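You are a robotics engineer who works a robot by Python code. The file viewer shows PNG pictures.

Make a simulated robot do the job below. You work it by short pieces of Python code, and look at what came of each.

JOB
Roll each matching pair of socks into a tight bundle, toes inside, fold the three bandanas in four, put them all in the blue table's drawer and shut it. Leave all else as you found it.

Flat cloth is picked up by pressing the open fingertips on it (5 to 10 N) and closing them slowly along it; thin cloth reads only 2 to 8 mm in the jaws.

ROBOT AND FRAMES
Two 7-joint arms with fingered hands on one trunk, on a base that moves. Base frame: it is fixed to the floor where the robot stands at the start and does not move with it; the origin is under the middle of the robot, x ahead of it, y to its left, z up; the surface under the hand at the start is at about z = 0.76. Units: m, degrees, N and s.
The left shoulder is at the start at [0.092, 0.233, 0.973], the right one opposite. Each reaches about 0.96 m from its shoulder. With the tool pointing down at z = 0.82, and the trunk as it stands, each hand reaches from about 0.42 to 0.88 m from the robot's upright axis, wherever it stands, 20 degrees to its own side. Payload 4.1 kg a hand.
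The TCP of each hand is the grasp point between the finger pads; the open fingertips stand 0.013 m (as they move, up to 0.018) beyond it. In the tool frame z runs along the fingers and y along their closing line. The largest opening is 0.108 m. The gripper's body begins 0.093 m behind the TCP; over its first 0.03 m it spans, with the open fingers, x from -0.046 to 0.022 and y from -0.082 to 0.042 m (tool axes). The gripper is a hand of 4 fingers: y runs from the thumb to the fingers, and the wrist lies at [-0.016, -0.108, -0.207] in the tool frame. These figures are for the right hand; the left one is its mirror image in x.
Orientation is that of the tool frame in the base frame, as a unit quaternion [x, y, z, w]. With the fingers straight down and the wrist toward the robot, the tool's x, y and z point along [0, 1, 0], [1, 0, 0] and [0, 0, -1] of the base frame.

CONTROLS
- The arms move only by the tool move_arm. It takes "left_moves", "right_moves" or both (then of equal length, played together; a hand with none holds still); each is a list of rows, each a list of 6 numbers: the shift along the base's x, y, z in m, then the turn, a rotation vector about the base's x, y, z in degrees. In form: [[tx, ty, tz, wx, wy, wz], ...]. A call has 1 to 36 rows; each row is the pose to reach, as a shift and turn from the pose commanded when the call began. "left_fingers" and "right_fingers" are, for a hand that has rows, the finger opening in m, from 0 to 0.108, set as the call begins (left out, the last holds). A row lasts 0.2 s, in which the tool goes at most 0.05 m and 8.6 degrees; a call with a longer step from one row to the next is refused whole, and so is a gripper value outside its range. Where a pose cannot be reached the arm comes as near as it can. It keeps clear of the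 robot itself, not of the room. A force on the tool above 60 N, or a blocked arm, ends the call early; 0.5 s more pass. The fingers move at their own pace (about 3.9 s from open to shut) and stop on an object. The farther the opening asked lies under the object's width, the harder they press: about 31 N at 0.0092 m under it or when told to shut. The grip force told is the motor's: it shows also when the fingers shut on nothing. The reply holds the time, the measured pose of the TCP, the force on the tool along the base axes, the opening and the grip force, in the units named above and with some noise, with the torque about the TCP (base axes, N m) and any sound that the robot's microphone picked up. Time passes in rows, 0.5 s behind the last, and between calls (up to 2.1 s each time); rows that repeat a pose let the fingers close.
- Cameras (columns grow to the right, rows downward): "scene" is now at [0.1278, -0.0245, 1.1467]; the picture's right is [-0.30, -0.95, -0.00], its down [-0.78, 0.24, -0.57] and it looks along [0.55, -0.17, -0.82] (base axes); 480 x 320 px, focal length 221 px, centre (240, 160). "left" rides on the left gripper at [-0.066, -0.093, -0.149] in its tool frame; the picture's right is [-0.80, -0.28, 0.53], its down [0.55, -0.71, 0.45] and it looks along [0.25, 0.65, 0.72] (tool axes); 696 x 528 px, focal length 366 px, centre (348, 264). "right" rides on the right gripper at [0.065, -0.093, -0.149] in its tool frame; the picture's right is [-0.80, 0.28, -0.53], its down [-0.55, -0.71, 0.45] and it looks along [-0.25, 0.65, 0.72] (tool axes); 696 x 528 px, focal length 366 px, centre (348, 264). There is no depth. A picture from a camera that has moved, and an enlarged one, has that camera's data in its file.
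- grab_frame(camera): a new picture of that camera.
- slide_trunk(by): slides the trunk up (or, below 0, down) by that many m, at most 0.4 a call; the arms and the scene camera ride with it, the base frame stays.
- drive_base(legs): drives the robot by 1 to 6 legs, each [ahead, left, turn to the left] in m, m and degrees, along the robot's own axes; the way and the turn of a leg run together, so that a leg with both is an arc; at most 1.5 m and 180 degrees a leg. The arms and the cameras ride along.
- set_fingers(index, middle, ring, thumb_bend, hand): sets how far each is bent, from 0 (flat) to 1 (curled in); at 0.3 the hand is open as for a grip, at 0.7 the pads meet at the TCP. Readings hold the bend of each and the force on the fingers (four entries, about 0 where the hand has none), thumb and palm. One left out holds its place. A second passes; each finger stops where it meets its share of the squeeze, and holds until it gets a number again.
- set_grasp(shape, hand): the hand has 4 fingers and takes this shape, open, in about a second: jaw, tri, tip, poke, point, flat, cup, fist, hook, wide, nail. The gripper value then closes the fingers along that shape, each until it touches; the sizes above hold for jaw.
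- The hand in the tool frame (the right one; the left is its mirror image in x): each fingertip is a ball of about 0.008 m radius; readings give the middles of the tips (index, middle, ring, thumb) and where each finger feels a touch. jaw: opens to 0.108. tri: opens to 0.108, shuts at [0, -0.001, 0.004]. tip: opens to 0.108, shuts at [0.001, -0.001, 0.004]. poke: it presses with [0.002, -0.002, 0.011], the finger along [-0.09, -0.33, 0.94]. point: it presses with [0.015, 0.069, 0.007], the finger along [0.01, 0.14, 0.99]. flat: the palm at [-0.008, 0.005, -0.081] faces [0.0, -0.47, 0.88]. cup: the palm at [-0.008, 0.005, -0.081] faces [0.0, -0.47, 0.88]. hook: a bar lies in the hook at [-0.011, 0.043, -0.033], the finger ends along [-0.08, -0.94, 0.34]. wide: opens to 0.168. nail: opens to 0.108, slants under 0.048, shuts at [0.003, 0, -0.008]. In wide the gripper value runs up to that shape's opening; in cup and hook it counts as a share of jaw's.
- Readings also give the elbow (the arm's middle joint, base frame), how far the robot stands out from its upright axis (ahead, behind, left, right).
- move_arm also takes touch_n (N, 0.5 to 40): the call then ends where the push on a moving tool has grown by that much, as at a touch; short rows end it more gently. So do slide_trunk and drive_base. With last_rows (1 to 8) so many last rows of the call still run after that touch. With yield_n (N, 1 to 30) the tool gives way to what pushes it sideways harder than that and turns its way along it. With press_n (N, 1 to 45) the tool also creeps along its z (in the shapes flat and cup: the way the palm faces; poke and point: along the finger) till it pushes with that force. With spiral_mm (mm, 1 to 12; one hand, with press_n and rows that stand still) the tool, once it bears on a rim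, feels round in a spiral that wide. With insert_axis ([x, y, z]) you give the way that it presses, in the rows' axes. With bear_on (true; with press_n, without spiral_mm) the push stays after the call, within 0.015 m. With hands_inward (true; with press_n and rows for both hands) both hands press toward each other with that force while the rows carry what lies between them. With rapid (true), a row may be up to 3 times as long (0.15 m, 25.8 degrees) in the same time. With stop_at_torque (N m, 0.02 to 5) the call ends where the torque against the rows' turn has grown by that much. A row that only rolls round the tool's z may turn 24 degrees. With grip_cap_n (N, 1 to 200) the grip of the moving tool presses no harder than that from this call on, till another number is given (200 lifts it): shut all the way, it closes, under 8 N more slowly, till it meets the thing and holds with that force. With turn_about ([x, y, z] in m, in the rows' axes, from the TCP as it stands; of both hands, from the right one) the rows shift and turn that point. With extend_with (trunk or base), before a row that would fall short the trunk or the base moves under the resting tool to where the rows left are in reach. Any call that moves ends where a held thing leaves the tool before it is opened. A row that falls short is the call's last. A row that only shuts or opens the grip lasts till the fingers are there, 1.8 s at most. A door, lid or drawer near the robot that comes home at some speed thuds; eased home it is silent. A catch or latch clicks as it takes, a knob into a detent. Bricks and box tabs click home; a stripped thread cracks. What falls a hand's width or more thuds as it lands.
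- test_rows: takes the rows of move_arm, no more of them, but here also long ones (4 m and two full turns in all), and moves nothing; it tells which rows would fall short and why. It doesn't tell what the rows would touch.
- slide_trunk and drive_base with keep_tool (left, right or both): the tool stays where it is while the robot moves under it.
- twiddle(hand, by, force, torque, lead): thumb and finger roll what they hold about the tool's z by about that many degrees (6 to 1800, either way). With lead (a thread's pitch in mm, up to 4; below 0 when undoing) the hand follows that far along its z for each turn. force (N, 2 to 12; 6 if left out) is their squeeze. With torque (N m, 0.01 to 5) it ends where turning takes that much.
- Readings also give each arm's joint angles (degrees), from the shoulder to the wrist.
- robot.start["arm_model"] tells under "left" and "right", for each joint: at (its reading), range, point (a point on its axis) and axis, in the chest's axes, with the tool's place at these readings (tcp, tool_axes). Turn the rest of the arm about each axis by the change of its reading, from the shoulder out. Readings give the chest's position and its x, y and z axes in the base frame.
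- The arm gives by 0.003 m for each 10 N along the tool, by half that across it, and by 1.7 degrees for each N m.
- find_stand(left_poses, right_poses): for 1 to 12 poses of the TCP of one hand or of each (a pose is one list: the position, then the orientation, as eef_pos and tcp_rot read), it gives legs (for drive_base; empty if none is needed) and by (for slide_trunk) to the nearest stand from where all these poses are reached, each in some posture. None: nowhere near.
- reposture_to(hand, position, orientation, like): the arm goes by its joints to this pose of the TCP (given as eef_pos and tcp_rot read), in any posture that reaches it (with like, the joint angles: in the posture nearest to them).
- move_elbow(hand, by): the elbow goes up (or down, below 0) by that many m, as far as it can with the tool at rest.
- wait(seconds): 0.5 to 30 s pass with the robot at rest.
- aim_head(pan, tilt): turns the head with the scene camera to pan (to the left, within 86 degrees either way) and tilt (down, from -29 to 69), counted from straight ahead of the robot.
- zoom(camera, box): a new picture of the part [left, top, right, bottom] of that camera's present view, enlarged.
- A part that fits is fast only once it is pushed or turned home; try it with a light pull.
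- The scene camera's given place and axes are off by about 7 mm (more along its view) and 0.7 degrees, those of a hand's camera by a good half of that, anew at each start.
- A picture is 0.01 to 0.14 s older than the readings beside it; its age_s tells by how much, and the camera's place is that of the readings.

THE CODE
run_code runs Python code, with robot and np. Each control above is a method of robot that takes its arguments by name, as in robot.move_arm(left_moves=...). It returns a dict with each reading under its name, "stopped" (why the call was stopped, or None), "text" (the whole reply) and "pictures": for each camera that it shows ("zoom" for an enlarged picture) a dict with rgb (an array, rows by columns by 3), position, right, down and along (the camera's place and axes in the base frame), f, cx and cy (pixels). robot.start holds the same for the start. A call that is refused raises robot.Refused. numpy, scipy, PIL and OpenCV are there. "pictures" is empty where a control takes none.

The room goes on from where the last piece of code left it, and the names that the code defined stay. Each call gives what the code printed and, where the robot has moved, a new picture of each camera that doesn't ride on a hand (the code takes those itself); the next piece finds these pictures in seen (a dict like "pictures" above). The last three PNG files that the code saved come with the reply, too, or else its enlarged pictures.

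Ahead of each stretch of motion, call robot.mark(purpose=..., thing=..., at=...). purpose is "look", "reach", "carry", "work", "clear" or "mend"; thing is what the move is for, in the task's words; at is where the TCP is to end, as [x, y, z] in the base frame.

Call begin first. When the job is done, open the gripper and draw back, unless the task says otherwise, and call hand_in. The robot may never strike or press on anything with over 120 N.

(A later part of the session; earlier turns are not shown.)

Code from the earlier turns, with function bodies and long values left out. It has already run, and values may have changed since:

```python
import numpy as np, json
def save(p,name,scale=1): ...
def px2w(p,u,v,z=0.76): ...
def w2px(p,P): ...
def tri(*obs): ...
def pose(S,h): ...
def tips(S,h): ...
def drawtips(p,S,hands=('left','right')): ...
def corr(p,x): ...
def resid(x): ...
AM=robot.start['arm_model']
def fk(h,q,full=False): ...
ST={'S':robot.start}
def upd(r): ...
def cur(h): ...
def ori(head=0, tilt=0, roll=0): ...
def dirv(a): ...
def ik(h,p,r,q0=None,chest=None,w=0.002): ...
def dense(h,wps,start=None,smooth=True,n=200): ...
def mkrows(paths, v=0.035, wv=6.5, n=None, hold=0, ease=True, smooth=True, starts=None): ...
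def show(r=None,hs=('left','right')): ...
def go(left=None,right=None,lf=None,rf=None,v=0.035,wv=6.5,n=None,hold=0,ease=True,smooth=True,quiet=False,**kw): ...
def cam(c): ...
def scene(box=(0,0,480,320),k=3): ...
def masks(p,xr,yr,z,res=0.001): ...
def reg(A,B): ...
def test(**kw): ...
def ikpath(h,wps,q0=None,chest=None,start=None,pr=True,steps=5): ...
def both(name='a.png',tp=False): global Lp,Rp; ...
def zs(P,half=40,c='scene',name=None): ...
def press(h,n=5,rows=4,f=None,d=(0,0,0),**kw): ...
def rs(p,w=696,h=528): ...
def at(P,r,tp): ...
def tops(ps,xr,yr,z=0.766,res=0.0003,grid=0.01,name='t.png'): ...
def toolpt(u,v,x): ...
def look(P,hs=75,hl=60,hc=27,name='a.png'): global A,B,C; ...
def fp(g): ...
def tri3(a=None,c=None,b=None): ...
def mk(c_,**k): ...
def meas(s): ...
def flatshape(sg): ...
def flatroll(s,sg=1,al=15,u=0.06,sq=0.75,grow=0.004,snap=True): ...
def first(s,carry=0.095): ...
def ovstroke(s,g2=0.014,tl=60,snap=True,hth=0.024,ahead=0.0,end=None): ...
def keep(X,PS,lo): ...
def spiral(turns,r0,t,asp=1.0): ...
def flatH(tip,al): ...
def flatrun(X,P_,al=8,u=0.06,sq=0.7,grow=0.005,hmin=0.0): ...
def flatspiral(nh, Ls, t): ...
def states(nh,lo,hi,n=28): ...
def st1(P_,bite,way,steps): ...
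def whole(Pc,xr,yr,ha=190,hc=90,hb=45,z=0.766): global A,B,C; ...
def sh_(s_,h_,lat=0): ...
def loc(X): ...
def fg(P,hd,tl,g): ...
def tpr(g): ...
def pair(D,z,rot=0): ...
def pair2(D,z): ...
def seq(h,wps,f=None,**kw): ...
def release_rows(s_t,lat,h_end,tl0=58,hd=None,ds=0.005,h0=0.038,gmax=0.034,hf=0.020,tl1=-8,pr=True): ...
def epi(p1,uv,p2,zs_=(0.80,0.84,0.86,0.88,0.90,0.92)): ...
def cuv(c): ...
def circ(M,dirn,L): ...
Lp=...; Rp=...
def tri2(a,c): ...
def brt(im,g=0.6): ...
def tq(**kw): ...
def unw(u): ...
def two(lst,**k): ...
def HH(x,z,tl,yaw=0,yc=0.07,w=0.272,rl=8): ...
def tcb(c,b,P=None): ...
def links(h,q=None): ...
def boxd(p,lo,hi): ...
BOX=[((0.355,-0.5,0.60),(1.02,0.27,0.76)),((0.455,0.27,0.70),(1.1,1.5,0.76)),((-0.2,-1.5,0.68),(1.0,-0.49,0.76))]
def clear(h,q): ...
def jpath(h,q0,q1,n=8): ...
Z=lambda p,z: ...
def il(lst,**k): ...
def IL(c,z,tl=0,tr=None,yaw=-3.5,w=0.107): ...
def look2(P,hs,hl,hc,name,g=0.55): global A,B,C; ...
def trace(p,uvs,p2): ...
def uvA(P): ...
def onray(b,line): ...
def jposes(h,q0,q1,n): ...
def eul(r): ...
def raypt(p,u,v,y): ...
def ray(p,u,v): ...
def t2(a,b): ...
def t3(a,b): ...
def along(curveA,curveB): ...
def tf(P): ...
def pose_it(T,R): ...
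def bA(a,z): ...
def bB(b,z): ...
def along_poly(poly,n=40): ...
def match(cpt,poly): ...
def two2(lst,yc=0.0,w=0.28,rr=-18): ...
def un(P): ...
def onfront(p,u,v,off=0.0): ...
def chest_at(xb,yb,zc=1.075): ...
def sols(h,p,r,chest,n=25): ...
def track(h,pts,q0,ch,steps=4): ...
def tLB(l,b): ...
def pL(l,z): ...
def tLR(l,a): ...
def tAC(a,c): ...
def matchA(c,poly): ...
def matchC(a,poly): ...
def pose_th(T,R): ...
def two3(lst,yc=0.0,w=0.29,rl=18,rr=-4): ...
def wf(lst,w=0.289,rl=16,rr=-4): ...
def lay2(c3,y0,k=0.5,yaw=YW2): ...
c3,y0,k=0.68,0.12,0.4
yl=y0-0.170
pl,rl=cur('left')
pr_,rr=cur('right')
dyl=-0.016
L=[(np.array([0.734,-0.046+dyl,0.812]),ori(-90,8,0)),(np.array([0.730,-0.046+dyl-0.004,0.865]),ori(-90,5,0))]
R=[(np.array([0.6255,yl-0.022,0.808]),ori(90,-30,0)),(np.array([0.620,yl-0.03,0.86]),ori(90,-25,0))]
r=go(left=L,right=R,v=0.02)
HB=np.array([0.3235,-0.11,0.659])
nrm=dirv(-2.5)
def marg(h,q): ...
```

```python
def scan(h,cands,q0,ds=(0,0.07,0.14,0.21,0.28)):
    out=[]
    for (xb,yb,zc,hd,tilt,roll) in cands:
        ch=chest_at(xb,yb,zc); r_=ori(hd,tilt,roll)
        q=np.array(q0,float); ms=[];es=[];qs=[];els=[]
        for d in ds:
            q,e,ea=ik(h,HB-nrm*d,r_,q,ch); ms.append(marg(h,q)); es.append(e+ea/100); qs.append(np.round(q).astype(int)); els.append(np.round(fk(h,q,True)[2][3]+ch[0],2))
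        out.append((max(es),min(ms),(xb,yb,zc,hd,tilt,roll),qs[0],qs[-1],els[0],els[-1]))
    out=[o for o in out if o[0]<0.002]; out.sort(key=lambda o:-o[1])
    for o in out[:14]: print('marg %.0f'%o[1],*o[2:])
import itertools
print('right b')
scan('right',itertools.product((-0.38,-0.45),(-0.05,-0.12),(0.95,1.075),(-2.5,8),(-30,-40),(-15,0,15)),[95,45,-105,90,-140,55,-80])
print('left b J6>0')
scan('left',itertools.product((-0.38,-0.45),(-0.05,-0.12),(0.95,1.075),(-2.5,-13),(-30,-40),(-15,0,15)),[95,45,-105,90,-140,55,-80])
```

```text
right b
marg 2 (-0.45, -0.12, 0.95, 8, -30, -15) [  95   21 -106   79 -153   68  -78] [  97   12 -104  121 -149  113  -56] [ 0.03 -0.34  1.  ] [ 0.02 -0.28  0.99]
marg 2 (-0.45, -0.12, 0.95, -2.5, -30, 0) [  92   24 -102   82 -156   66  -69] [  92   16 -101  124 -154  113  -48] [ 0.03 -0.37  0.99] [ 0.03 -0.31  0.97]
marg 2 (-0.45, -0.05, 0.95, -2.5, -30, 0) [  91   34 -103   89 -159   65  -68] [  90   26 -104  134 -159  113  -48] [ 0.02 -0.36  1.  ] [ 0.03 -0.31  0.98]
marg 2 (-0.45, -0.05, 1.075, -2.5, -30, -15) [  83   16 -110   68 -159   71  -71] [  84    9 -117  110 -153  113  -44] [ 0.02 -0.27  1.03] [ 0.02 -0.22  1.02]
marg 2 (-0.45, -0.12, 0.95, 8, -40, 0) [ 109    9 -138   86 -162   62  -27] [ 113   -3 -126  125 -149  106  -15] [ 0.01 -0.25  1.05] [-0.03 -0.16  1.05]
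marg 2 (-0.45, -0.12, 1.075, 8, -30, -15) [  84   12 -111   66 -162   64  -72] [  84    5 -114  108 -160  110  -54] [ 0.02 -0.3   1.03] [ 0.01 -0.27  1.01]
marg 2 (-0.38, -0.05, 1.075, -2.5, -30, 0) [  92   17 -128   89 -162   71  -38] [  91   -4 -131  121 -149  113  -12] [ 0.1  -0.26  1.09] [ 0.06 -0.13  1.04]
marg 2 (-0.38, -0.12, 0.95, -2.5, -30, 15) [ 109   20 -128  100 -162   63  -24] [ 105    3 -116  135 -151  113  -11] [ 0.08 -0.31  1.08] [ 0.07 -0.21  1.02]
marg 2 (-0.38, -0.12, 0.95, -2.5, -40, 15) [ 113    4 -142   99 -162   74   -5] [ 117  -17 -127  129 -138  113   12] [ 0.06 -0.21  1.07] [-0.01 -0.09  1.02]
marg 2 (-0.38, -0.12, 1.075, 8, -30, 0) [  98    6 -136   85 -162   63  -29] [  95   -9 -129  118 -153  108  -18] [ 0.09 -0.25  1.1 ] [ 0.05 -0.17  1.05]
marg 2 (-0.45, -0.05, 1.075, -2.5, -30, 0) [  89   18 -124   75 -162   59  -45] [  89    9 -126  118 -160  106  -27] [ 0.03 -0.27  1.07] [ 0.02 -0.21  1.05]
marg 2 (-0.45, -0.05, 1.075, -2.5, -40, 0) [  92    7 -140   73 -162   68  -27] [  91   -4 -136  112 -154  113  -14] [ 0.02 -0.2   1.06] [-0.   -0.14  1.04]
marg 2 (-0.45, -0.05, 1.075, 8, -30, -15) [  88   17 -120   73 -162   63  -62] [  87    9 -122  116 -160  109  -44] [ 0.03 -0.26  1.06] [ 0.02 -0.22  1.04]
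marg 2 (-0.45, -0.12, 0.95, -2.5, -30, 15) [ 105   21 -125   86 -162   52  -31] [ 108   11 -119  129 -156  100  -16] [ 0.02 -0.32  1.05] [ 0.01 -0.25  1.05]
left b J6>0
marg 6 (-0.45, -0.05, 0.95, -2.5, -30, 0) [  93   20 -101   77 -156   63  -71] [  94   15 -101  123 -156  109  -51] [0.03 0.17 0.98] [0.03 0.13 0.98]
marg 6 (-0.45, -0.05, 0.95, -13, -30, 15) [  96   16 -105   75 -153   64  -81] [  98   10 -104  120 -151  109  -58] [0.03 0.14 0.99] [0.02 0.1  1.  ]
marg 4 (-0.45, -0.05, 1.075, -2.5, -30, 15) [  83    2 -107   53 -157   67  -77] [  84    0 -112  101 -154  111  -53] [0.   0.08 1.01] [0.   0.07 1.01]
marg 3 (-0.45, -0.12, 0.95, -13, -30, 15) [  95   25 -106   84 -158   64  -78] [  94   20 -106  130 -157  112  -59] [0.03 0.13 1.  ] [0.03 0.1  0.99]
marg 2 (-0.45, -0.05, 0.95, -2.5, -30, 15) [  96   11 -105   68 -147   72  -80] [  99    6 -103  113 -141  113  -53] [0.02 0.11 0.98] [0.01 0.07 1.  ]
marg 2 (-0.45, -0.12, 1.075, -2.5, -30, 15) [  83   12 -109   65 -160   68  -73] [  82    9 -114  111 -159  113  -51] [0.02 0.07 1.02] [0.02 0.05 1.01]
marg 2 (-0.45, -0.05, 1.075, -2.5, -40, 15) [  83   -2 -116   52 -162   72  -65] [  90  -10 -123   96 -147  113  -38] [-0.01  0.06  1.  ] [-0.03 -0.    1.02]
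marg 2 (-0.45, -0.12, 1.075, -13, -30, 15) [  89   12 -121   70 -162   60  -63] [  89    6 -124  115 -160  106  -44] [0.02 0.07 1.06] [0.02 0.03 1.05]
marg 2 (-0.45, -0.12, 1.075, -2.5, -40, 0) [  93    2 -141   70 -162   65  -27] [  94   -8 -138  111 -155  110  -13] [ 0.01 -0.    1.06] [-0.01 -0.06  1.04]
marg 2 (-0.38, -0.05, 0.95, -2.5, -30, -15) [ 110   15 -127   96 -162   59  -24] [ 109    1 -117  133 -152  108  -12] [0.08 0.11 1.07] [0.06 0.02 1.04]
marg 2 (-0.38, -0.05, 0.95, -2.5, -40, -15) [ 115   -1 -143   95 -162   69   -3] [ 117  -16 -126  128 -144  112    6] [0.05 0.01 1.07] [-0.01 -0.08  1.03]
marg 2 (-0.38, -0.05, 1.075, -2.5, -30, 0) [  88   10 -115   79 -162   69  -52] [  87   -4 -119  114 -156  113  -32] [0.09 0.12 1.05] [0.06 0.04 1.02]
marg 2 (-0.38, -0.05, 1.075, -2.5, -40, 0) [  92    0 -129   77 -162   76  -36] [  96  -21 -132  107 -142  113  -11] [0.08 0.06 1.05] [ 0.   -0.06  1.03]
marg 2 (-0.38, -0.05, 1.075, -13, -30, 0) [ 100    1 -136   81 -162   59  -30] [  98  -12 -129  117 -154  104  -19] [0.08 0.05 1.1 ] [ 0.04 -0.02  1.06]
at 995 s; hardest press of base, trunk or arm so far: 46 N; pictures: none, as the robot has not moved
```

```python
print('left a J6>0')
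scan('left',itertools.product((-0.27,-0.33,-0.40),(-0.03,-0.10),(0.98,1.075),(-182.5,),(30,45,60),(0,)),[65,20,-78,85,-120,78,76])
print('right a')
scan('right',itertools.product((-0.27,-0.33,-0.40),(0.0,-0.10),(0.98,1.075),(177.5,),(30,45,60),(0,)),[65,20,-78,85,-120,78,76])
print('right a2')
scan('right',itertools.product((-0.27,-0.33,-0.40),(0.0,-0.10),(0.98,1.075),(177.5,),(30,45,60),(0,)),[107,46,-129,78,-149,-50,-114])
```

```text
left a J6>0
marg 27 (-0.4, -0.1, 1.075, -182.5, 45, 0) [  70   15  -70   50 -112   73   45] [  61   26  -79  109 -125   88   92] [0.06 0.13 0.96] [0.03 0.21 0.92]
marg 27 (-0.4, -0.03, 1.075, -182.5, 45, 0) [  73    4  -69   36 -114   73   43] [  63   15  -79   99 -124   88   93] [0.05 0.13 0.96] [0.04 0.21 0.92]
marg 24 (-0.33, -0.1, 1.075, -182.5, 30, 0) [  68   16  -68   53 -104   85   45] [  56   24  -76  109 -114   91   90] [0.12 0.14 0.95] [0.09 0.21 0.89]
marg 24 (-0.4, -0.03, 1.075, -182.5, 60, 0) [  71    9  -76   53 -126   65   62] [  65   13  -86  106 -140   91  104] [0.05 0.16 0.96] [0.04 0.2  0.92]
marg 23 (-0.33, -0.03, 1.075, -182.5, 30, 0) [  71    5  -67   41 -106   85   44] [  59   14  -76  100 -114   92   92] [0.12 0.14 0.96] [0.09 0.21 0.89]
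marg 23 (-0.33, -0.03, 1.075, -182.5, 45, 0) [  70   11  -73   59 -115   76   59] [  62   12  -82  108 -127   92  104] [0.12 0.17 0.95] [0.1 0.2 0.9]
marg 23 (-0.27, -0.1, 1.075, -182.5, 30, 0) [  66   21  -71   69 -104   85   57] [  55   22  -79  117 -116   92  100] [0.18 0.17 0.95] [0.14 0.2  0.88]
marg 23 (-0.33, -0.1, 1.075, -182.5, 45, 0) [  68   21  -74   69 -114   76   59] [  59   22  -82  117 -128   92  102] [0.12 0.17 0.96] [0.1 0.2 0.9]
marg 22 (-0.27, -0.03, 1.075, -182.5, 30, 0) [  68   10  -70   59 -106   86   57] [  58   11  -79  107 -116   93  101] [0.18 0.17 0.94] [0.15 0.2  0.88]
marg 22 (-0.4, -0.1, 1.075, -182.5, 30, 0) [  73    6  -63   24 -106   84   27] [  57   25  -71   99 -112   91   79] [0.05 0.07 0.97] [0.02 0.22 0.9 ]
marg 22 (-0.4, -0.1, 1.075, -182.5, 60, 0) [  69   20  -77   64 -126   65   62] [  61   23  -85  115 -142   92  102] [0.06 0.16 0.96] [0.03 0.2  0.92]
marg 21 (-0.4, -0.1, 0.98, -182.5, 45, 0) [  76   20  -68   58 -109   81   49] [  69   27  -73  115 -115   94   95] [0.07 0.15 0.92] [0.05 0.21 0.88]
marg 20 (-0.4, -0.03, 0.98, -182.5, 45, 0) [  79   10  -67   47 -110   81   48] [  71   17  -73  105 -115   95   96] [0.07 0.15 0.92] [0.06 0.21 0.88]
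marg 18 (-0.27, -0.03, 1.075, -182.5, 45, 0) [  69   14  -75   73 -117   79   70] [  60    8  -85  113 -129   97  112] [0.18 0.19 0.95] [0.15 0.17 0.89]
right a
marg 27 (-0.4, 0.0, 1.075, 177.5, 30, 0) [  67   23  -65   43 -103   84   32] [  53   39  -70  108 -110   88   78] [ 0.05 -0.29  0.96] [-0.01 -0.41  0.92]
marg 27 (-0.4, 0.0, 1.075, 177.5, 45, 0) [  65   30  -70   62 -111   72   47] [  56   40  -77  117 -126   86   91] [ 0.04 -0.33  0.97] [-0.   -0.41  0.93]
marg 26 (-0.4, -0.1, 1.075, 177.5, 45, 0) [  69   18  -70   52 -113   74   50] [  61   24  -78  107 -125   89   96] [ 0.06 -0.35  0.96] [ 0.03 -0.4   0.92]
marg 25 (-0.33, 0.0, 1.075, 177.5, 30, 0) [  63   32  -68   65 -102   84   46] [  52   39  -74  119 -114   88   89] [ 0.11 -0.34  0.96] [ 0.05 -0.41  0.91]
marg 24 (-0.4, -0.1, 1.075, 177.5, 30, 0) [  72    9  -63   28 -105   84   33] [  57   24  -71   99 -112   91   84] [ 0.06 -0.29  0.97] [ 0.02 -0.41  0.9 ]
marg 24 (-0.33, -0.1, 1.075, 177.5, 30, 0) [  67   19  -68   56 -104   85   50] [  56   24  -75  109 -114   91   95] [ 0.12 -0.36  0.95] [ 0.09 -0.41  0.89]
marg 23 (-0.27, -0.1, 1.075, 177.5, 30, 0) [  65   23  -71   71 -104   85   61] [  55   21  -79  116 -116   92  105] [ 0.18 -0.39  0.95] [ 0.14 -0.4   0.88]
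marg 22 (-0.33, -0.1, 1.075, 177.5, 45, 0) [  67   23  -74   71 -115   76   64] [  59   21  -82  116 -128   93  107] [ 0.12 -0.39  0.96] [ 0.1  -0.39  0.9 ]
marg 21 (-0.4, -0.1, 1.075, 177.5, 60, 0) [  69   21  -76   65 -127   66   67] [  62   21  -85  113 -142   94  107] [ 0.06 -0.37  0.96] [ 0.03 -0.38  0.91]
marg 20 (-0.4, 0.0, 0.98, 177.5, 30, 0) [ 73  29 -64  51 -99  92  37] [  60   42  -65  114 -101   95   83] [ 0.06 -0.31  0.92] [ 0.01 -0.41  0.87]
marg 20 (-0.4, -0.1, 0.98, 177.5, 45, 0) [  75   22  -68   60 -109   82   53] [  69   26  -73  114 -115   95  100] [ 0.07 -0.36  0.92] [ 0.06 -0.4   0.88]
marg 20 (-0.4, 0.0, 0.98, 177.5, 45, 0) [  71   35  -68   69 -107   81   50] [  64   42  -71  124 -115   92   94] [ 0.05 -0.35  0.92] [ 0.02 -0.41  0.89]
marg 19 (-0.4, 0.0, 1.075, 177.5, 60, 0) [  65   34  -76   75 -125   64   64] [  56   37  -83  125 -145   91  102] [ 0.04 -0.36  0.97] [ 0.   -0.39  0.92]
marg 19 (-0.33, -0.1, 0.98, 177.5, 30, 0) [ 73  23 -65  63 -99  92  54] [  64   25  -69  115 -103   96  101] [ 0.14 -0.37  0.9 ] [ 0.11 -0.4   0.85]
right a2
at 995 s; hardest press of base, trunk or arm so far: 46 N; pictures: none, as the robot has not moved
```

```python
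robot.mark(purpose="reach",thing="drawer handle",at=[0.46,-0.14,0.868])
r=upd(robot.drive_base(legs=[[-0.275,-0.075,0]])); show(r)
print(r['robot x, y, heading'],r['chest position'],r['stopped'])
both('a.png')
H2=zs(HB,40,name='b.png')
```

```text
l p [ 0.4513 -0.1354  0.8676] ori [-89.8   5.    0.2] F [-0.7, 0.8, 1.2] gap 0.0235 grip 0.0 ff [0.1, 0.0, 0.1, 0.0, 0.0, 0.0] q [95, 16, -112, 28, -20, 66, 104]
r p [ 0.3401 -0.1548  0.8561] ori [ 89.3 -25.1   0.5] F [-0.8, 2.7, 1.1] gap 0.023 grip 0.0 ff [0.0, 0.1, 0.0, 0.0, 0.1, 0.0] q [107, 46, -129, 78, -149, -50, -114]
  | hardest press of base, trunk or arm so far: 46 N | stops so far: 2
[-0.305, -0.0724, -0.1] [-0.3003, -0.0766, 1.0744] None
at 997 s; hardest press of base, trunk or arm so far: 46 N; pictures: scene, a.png, b.png
```

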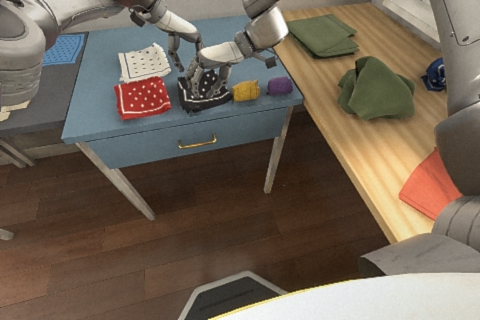

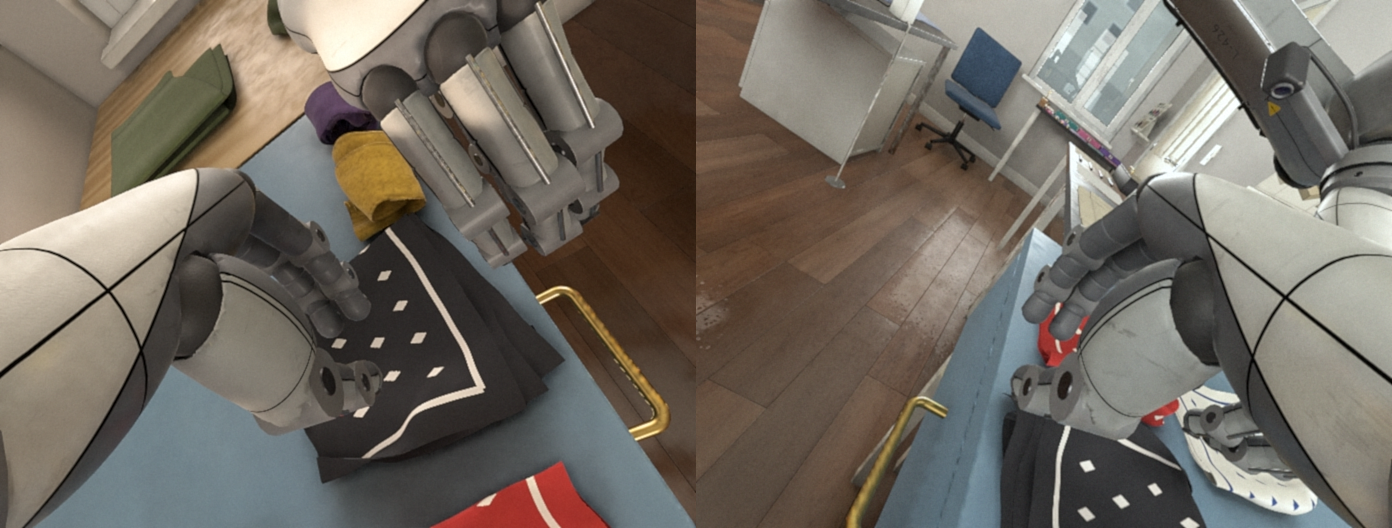

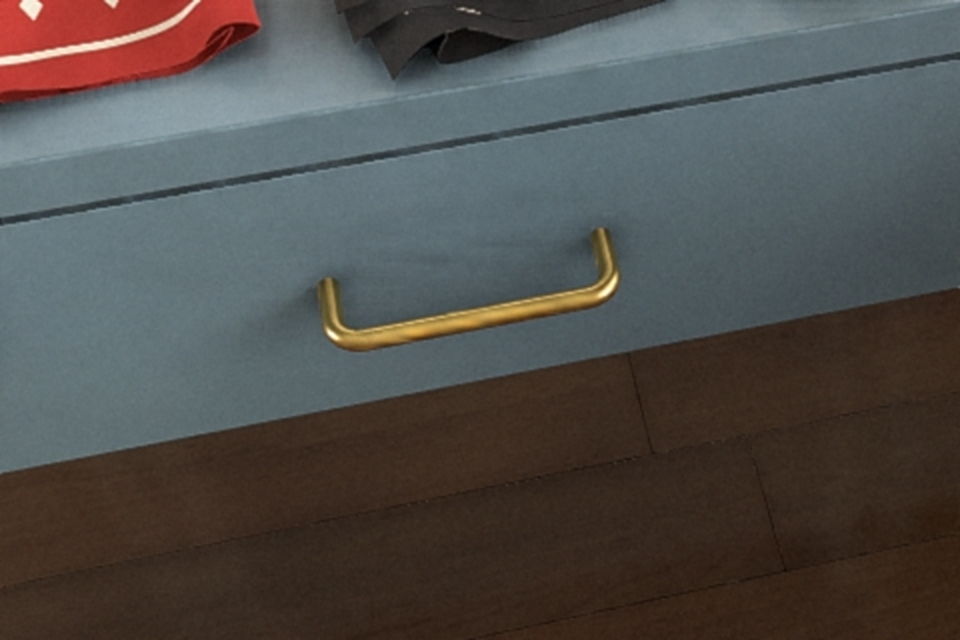

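```python
print('left corner',tri((H2,333/2,343/2),(Lp,666,426),(Rp,220,400)))
print('right corner',tri((H2,613/2,291/2),(Lp,566,287)))
for P in ([0.3235+0.0026,-0.053,0.659],[0.3235-0.0026,-0.173,0.659]):
    print(np.round(np.array(w2px(H2,P))*2),np.round(w2px(Lp,P)),np.round(w2px(Rp,P)))
```

```text
left corner (array([ 0.3329, -0.0482,  0.654 ]), [0.0013, 0.0011, 0.0007])
right corner (array([ 0.323 , -0.1694,  0.6596]), [0.0007, 0.0007])
[347. 345.] [671. 416.] [214. 397.]
[624. 293.] [566. 283.] [143. 536.]
at 997 s; hardest press of base, trunk or arm so far: 46 N; pictures: none, as the robot has not moved
```

```python
HB=np.array([0.327,-0.109,0.657])
RH=ori(-182.5,45,0); zt=RH.as_matrix()[:,2]; print(zt, RH.as_matrix()[:,1])
S=ST['S']
q0=np.array(S['right_joint angles'])
q1,e,ea=ik('right',[0.385,-0.33,0.90],ori(0,0,0),[115,50,-120,80,-110,40,-100]); print(np.round(q1),e,ea)
JP=jposes('right',q0,q1,6)
for (p,r_),u in zip(JP,np.arange(1,7)/6):
    print(np.round(p,3),eul(r_),'wrist',np.round(links('right',q0+(q1-q0)*u)[5],2))
LW=[(np.array([0.40,-0.09,0.885]),ori(-110,10,0)),(np.array([0.31,-0.09,0.865]),ori(-145,25,0)),(np.array([0.258,-0.105,0.78]),ori(-175,42,0)),(HB-0.075*zt,RH)]
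_=ikpath('left',LW)
_=ikpath('left',[(HB,RH),(HB-0.15*nrm,RH),(HB-0.32*nrm,RH)],q0=_[-1][0],start=LW[-1])
```

```text
[ 0.7064 -0.0308 -0.7071] [-0.7064  0.0308 -0.7071]
[ 112.   65. -121.   92.  -95.   38. -124.] 3.5756809740834524e-06 0.0013361155752403453
[ 0.388 -0.157  0.882] [ 74. -27.  -3.] wrist [ 0.34 -0.34  1.02]
[ 0.427 -0.18   0.898] [ 57. -28.  -3.] wrist [ 0.33 -0.34  1.03]
[ 0.449 -0.216  0.908] [ 40. -25.  -2.] wrist [ 0.31 -0.34  1.05]
[ 0.45  -0.258  0.91 ] [ 24. -20.   0.] wrist [ 0.3  -0.34  1.07]
[ 0.428 -0.298  0.907] [ 11. -11.   1.] wrist [ 0.29 -0.34  1.09]
[ 0.386 -0.331  0.904] [-0. -0. -0.] wrist [ 0.28 -0.35  1.11]
l [ 0.4   -0.09   0.885] [-110.   10.   -0.] [  99   25 -111   43  -26   71   91] err 0.000 0.0 elb [0.17 0.16 1.15]
l [ 0.31  -0.09   0.865] [-145.   25.    0.] [ 107   28 -113   70  -43   66   79] err 0.000 0.0 elb [0.15 0.17 1.21]
l [ 0.258 -0.105  0.78 ] [-175.   42.   -0.] [ 111   22 -119   89  -67   47   80] err 0.000 0.0 elb [0.15 0.12 1.22]
l [ 0.274  -0.1067  0.71  ] [178.  45.  -0.] [ 105   17 -123   85  -75   41   77] err 0.000 0.0 elb [0.16 0.11 1.17]
l [ 0.327 -0.109  0.657] [178.  45.  -0.] [  96   14 -122   69  -72   43   65] err 0.000 0.0 elb [0.17 0.11 1.11]
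l [ 0.1771 -0.1025  0.657 ] [178.  45.  -0.] [ 107    9 -128   96  -90   33  104] err 0.000 0.0 elb [0.15 0.05 1.17]
l [ 0.0073 -0.095   0.657 ] [178.  45.  -0.] [ 107   -3 -118  117 -115   48  148] err 0.000 0.0 elb [ 0.12 -0.02  1.14]
at 997 s; hardest press of base, trunk or arm so far: 46 N; pictures: none, as the robot has not moved
```

```python
LW=[(np.array([0.448,-0.075,0.885]),ori(-95,7,0)),(np.array([0.41,-0.035,0.89]),ori(-112,12,0)),(np.array([0.35,-0.035,0.88]),ori(-135,22,0)),(np.array([0.29,-0.06,0.85]),ori(-155,32,0)),(np.array([0.264,-0.09,0.80]),ori(-172,40,0)),(np.array([0.262,-0.104,0.745]),ori(-181,44,0)),(HB-0.07*zt,RH)]
J0=jposes('right',q0,q0+(q1-q0)*0.06,1)[0]
dy=np.array([0,-0.015,0])
RW=[(J0[0]+dy,J0[1])]+[(p+dy*(1 if i<4 else 0.5 if i==4 else 0),r_) for i,(p,r_) in enumerate(JP)]
t=tq(left=LW,right=RW); print(t[:300])
if t.startswith('every'):
    robot.mark(purpose="reach",thing="drawer handle",at=list(HB))
    r=go(left=LW,right=RW,lf=0.036,rf=0.095,v=0.04,wv=7)
    both('a.png'); H3=zs(HB,35,name='b.png')
```

```text
every row is in reach
left fingertips at the last pose, as now bent (base frame): [[0.268, -0.099, 0.691], [0.267, -0.117, 0.691], [0.263, -0.135, 0.694], [0.293, -0.109, 0.719]]
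right fingertips at the last pose, as now bent (base frame): [[0.405, -0.323, 0.901], [0.405, -0.342, 0.901], [0.405, -0.
l p [ 0.277  -0.1084  0.707 ] ori [177.5  44.9   0. ] F [-1.8, -0.4, 0.8] gap 0.0354 grip 0.0 ff [0.0, 0.0, 0.0, 0.0, 0.0, 0.1] q [104, 18, -122, 84, -76, 42, 77]
r p [ 0.3865 -0.332   0.9046] ori [ 0.2 -0.2 -0.3] F [-0.6, 1.5, -0.8] gap 0.0949 grip 0.2 ff [0.0, 0.0, 0.0, 0.1, 0.1, 0.0] q [122, 59, -137, 92, -87, 28, -124]
  | left joints allow a turn about the tool's z of: [50.0, -40.0] | right joints allow a turn about the tool's z of: [320.0, -20.0] | hardest press of base, trunk or arm so far: 46 N | stops so far: 2
at 1003 s; hardest press of base, trunk or arm so far: 46 N; pictures: scene, a.png, b.png
```

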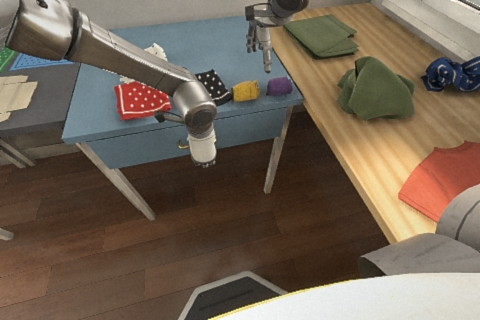

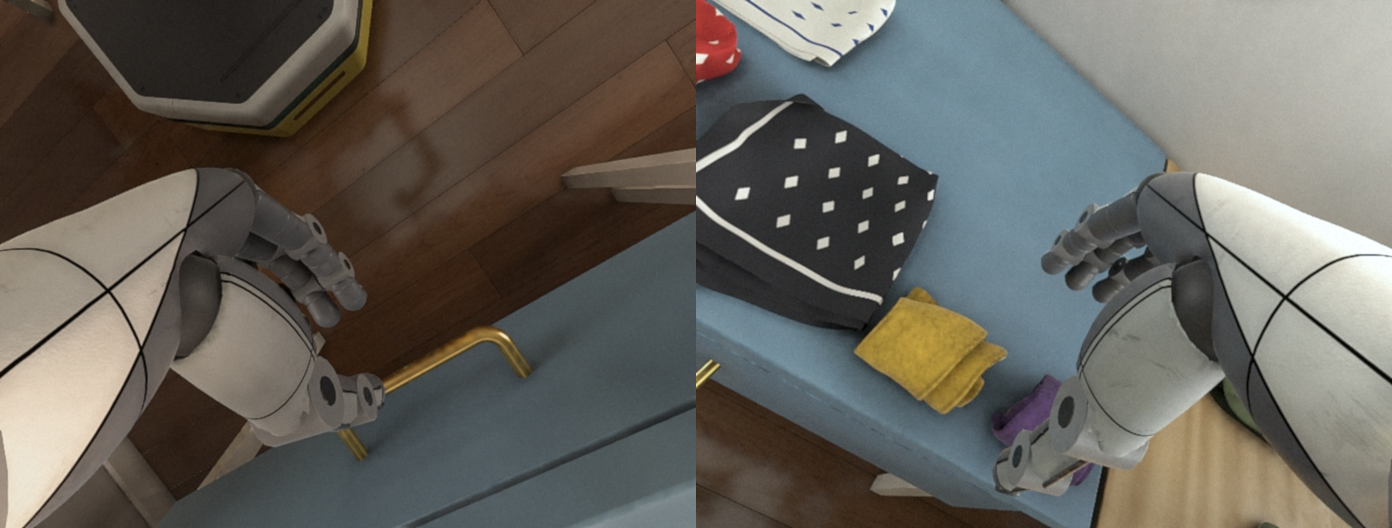

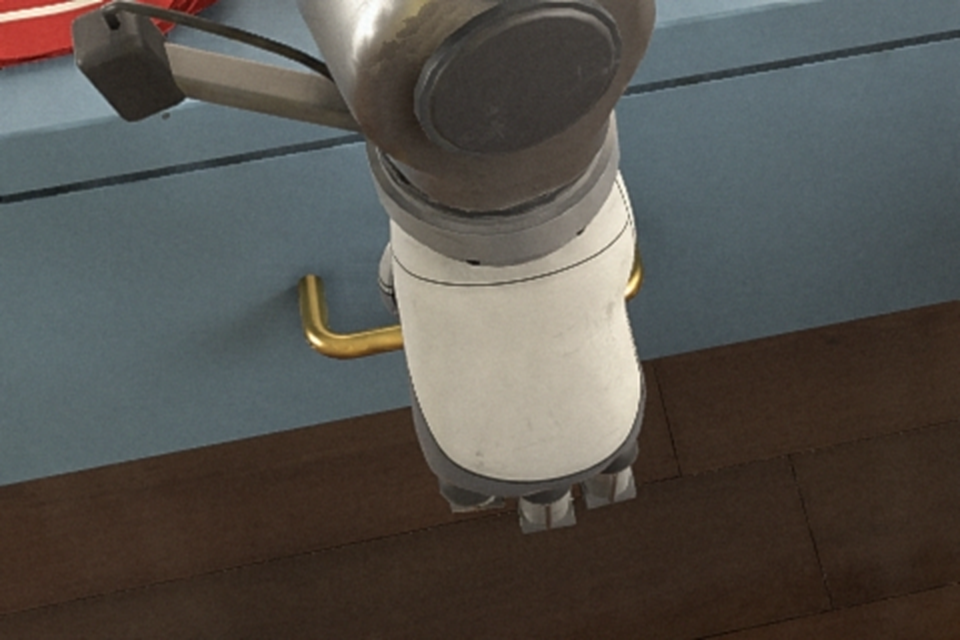

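```python
print('right corner',tri((H2,613/2,291/2),(Lp,494,327)))
print('right foot',tri((H2,600/2,233/2),(Lp,526,374)))
print('left foot',tri((H2,328/2,283/2),(Lp,362,457)))
for P in (HB,HB+np.array([-0.0026,-0.06,0]),HB+np.array([-0.0013,-0.03,0])): print(np.round(w2px(Lp,P)))
for z in (0.652,0.657,0.662): print(z,np.round(px2w(Lp,400,380,z),4),np.round(px2w(Lp,470,339,z),4),np.round(px2w(H2,480/2,318/2,z),4))
print(ST['S']['left_fingertips'])
```

```text
right corner (array([ 0.3029, -0.1064,  0.6978]), [0.0591, 0.0591])
right foot (array([ 0.3036, -0.1048,  0.739 ]), [0.0589, 0.0589])
left foot (array([ 0.2571, -0.0686,  0.8063]), [0.0199, 0.0199])
[410. 373.]
[335. 415.]
[371. 395.]
0.652 [ 0.3296 -0.1188  0.652 ] [ 0.3311 -0.0662  0.652 ] [ 0.3304 -0.1102  0.652 ]
0.657 [ 0.3276 -0.117   0.657 ] [ 0.3291 -0.0656  0.657 ] [ 0.3263 -0.1102  0.657 ]
0.662 [ 0.3256 -0.1153  0.662 ] [ 0.3271 -0.065   0.662 ] [ 0.3222 -0.1101  0.662 ]
[[-0.0079, 0.0246, 0.0038], [0.0092, 0.0253, 0.0041], [0.0285, 0.0257, -0.0005], [0.0026, -0.026, 0.0032]]
at 1003 s; hardest press of base, trunk or arm so far: 46 N; pictures: none, as the robot has not moved
```

```python
print('left corner',tri((H2,333/2,343/2),(Lp,494,327)))
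print('left foot',tri((H2,328/2,283/2),(Lp,526,374)))
print('right foot',tri((H2,600/2,233/2),(Lp,362,457)))
HB=np.array([0.3278,-0.107,0.656])
robot.mark(purpose="reach",thing="drawer handle",at=list(HB+0.005*zt))
r=go(left=[(HB+0.005*zt,RH)],lf=0.028,v=0.016,hold=1)
both('a.png')
```

```text
left corner (array([ 0.3292, -0.0486,  0.6593]), [0.0013, 0.0013])
left foot (array([ 0.3646, -0.0508,  0.6575]), [0.001, 0.001])
right foot (array([ 0.3574, -0.171 ,  0.6594]), [0.0002, 0.0002])
l p [ 0.3311 -0.1068  0.6524] ori [177.5  44.9   0. ] F [-1.9, -1.4, 1.1] gap 0.0291 grip 0.1 ff [0.0, 0.0, 0.0, 0.1, 0.1, 0.0] q [95, 15, -121, 69, -74, 44, 65]
  | left joints allow a turn about the tool's z of: [60.0, -280.0] | hardest press of base, trunk or arm so far: 46 N | stops so far: 2
at 1005 s; hardest press of base, trunk or arm so far: 46 N; pictures: scene, a.png
```

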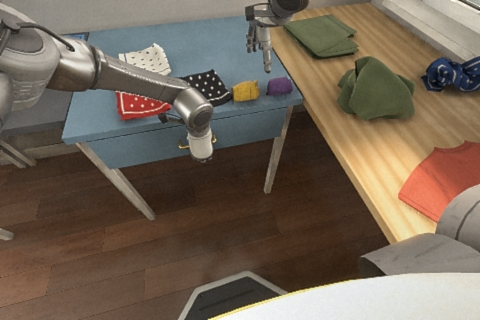

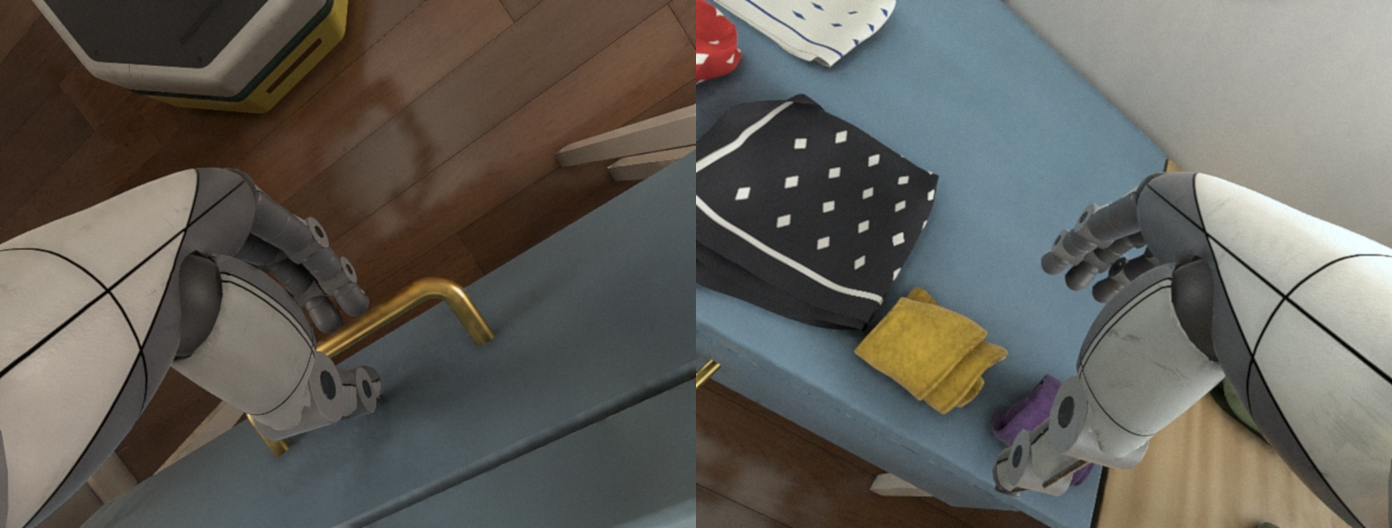

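```python
r=upd(robot.move_arm(left_moves=[[0]*6]*3,left_fingers=0.0,grip_cap_n=30)); show(r,('left',)); print(r['left_fingertips'])
robot.mark(purpose="work",thing="drawer",at=list(cur('left')[0]-0.31*nrm))
ds=[0.003,0.008,0.016,0.028,0.044,0.062,0.082,0.10,0.115,0.125]
r=upd(robot.move_arm(left_moves=[list(-nrm*d)+[0,0,0] for d in ds])); show(r,('left',)); print(r['text'][:900])
both('a.png')
```

```text
l p [ 0.3349 -0.1072  0.652 ] ori [177.3  45.   -0.2] F [6.3, -4.2, 1.2] gap 0.0 grip 29.8 ff [13.9, 0.0, 3.7, 0.0, 26.6, 0.0] q [94, 15, -121, 68, -74, 44, 64]
  | left joints allow a turn about the tool's z of: [60.0, -280.0] | hardest press of base, trunk or arm so far: 46 N | stops so far: 2
[[-0.0075, 0.0028, 0.0036], [0.0088, -0.0007, 0.002], [0.0277, 0.0028, 0.0002], [-0.0021, -0.0056, 0.0016]]
l p [ 0.2127 -0.101   0.6517] ori [177.4  45.2  -0.1] F [15.4, -2.7, 1.2] gap 0.0 grip 30.4 ff [16.1, 0.1, 3.8, 0.0, 30.0, 0.0] q [102, 13, -125, 92, -89, 38, 96]
  | left joints allow a turn about the tool's z of: [40.0, -90.0] | hardest press of base, trunk or arm so far: 46 N | stops so far: 2
t: 1010.2
left_eef_pos: [0.2127, -0.101, 0.6517]
left_tcp_rot: [-0.638, 0.667, -0.277, 0.266]
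left_wrist_force: [15.4, -2.7, 1.2]
left_wrist_torque: [0.2, 0.28, 0.46]
left_finger_gap: 0.0
left_grip_force: 30.4
left_shape: jaw
left_bend: [0.72, 0.72, 0.71, 0.69]
left_finger forces: [16.1, 0.1, 3.8, 0.0, 30.0, 0.0]
left_fingertips: [[-0.0075, 0.0022, 0.0022], [0.0097, -0.0015, 0.0016], [0.0277, 0.0028, 0.0002], [-0.0014, -0.0062, 0.0026]]
left_touch: [[-0.0061, 0.0015, -0.0046], -, [0.027, 0.0022, -0.0072], [-0.0019, -0.0038, -0.0046]]
left_joint angles: [102.3, 12.6, -124.8, 91.6, -88.8, 37.6, 95.5]
left_elbow: [0.159, 0.084, 1.144]
right_eef_pos: [0.3868, -0.332, 0.9042]
right_tcp_rot: [0.706, 0.708, -0.001, 0.003]
right_wrist_force: [-0.9, 2.4, -0.7]
right_wrist_torque: [-0.19, -0.19, -0.21]
right_finger_gap: 0.0949
right_grip_force: 0.0
right_shape: jaw
right_bend: [0.35, 0.35, 0.35, 0
at 1010 s; hardest press of base, trunk or arm so far: 46 N; pictures: scene, a.png
```

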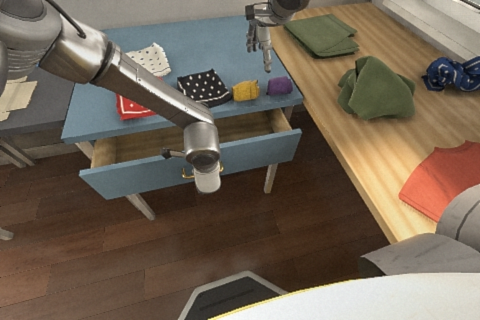

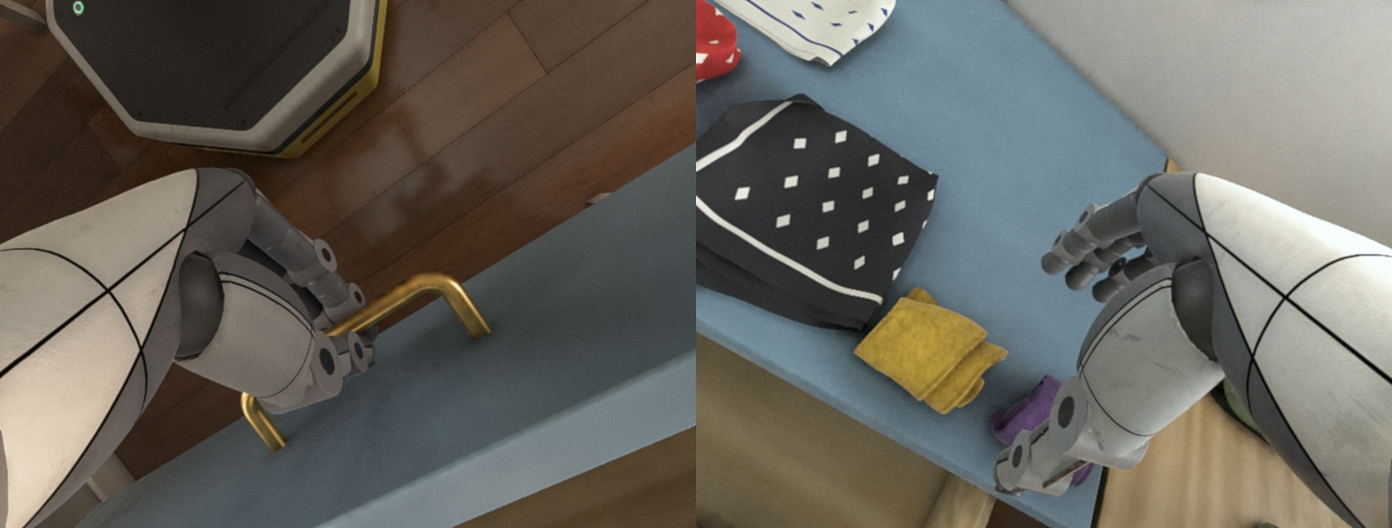

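```python
ds=np.linspace(0.02,0.19,9)
rows=[list(-nrm*d)+[0,0,0] for d in ds]
t=robot.test_rows(left_moves=rows)['text']; print(t[:200])
if t.startswith('every'):
    r=upd(robot.move_arm(left_moves=rows,touch_n=14)); show(r,('left',)); print(r['stopped'],r['left_elbow'])
    both('a.png'); zs((0.2,-0.11,0.65),90,name='b.png')
```

```text
every row is in reach
left fingertips at the last pose, as now bent (base frame): [[0.017, -0.084, 0.65], [0.019, -0.101, 0.652], [0.013, -0.119, 0.65], [0.022, -0.092, 0.655]]
STOPPED: stopped in row 9 (left hand): the force on the tool changed by as much as was asked; the commanded pose now lies on the row's line, as far along as the tool got
l p [ 0.0465 -0.0925  0.6508] ori [176.9  45.2  -0.9] F [7.2, -1.9, 1.2] gap 0.0 grip 29.9 ff [0.2, 5.2, 3.5, 0.0, 0.1, 0.0] q [95, 8, -113, 114, -115, 58, 132]
  | left joints allow a turn about the tool's z of: [30.0, -60.0] | hardest press of base, trunk or arm so far: 46 N | stops so far: 2 | stopped in row 9 (left hand): the force on the tool changed by as much as was asked; the commanded pose now lies on the row's line, as far along as the tool got
stopped in row 9 (left hand): the force on the tool changed by as much as was asked; the commanded pose now lies on the row's line, as far along as the tool got [0.157, 0.064, 1.091]
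at 1018 s; hardest press of base, trunk or arm so far: 46 N; pictures: scene, a.png, b.png
```

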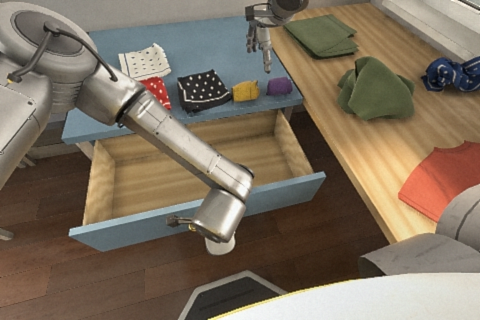

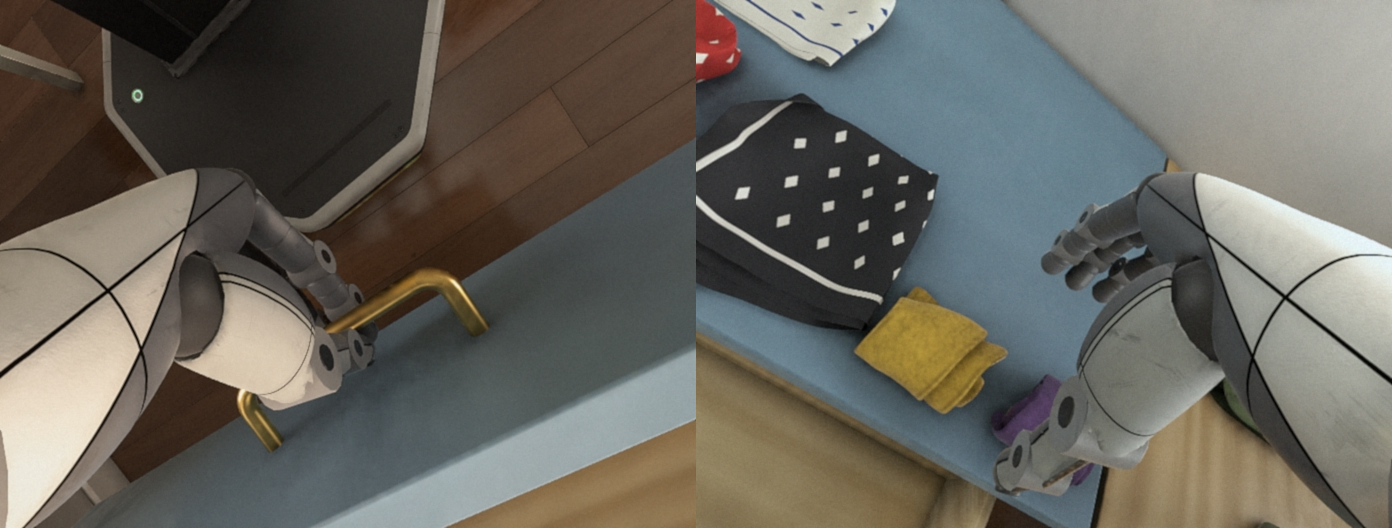

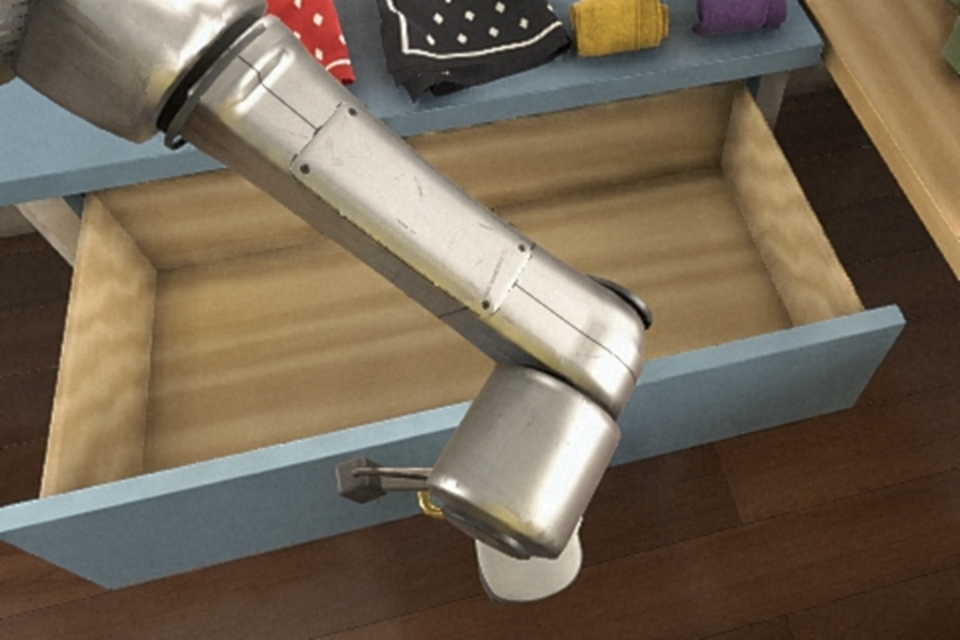

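```python
DA=zs((0.30,0.12,0.66),36,name='a.png'); DB=zs((0.27,-0.36,0.66),36,name='b.png')
Rp=cam('right'); save(rs(Rp) if False else Rp,'c.png')
print(ST['S']['robot x, y, heading'], DA['position'])
```

```text
[-0.3052, -0.0725, -0.1] [-0.1723 -0.102   1.2632]
at 1018 s; hardest press of base, trunk or arm so far: 46 N; pictures: a.png, b.png, c.png
```

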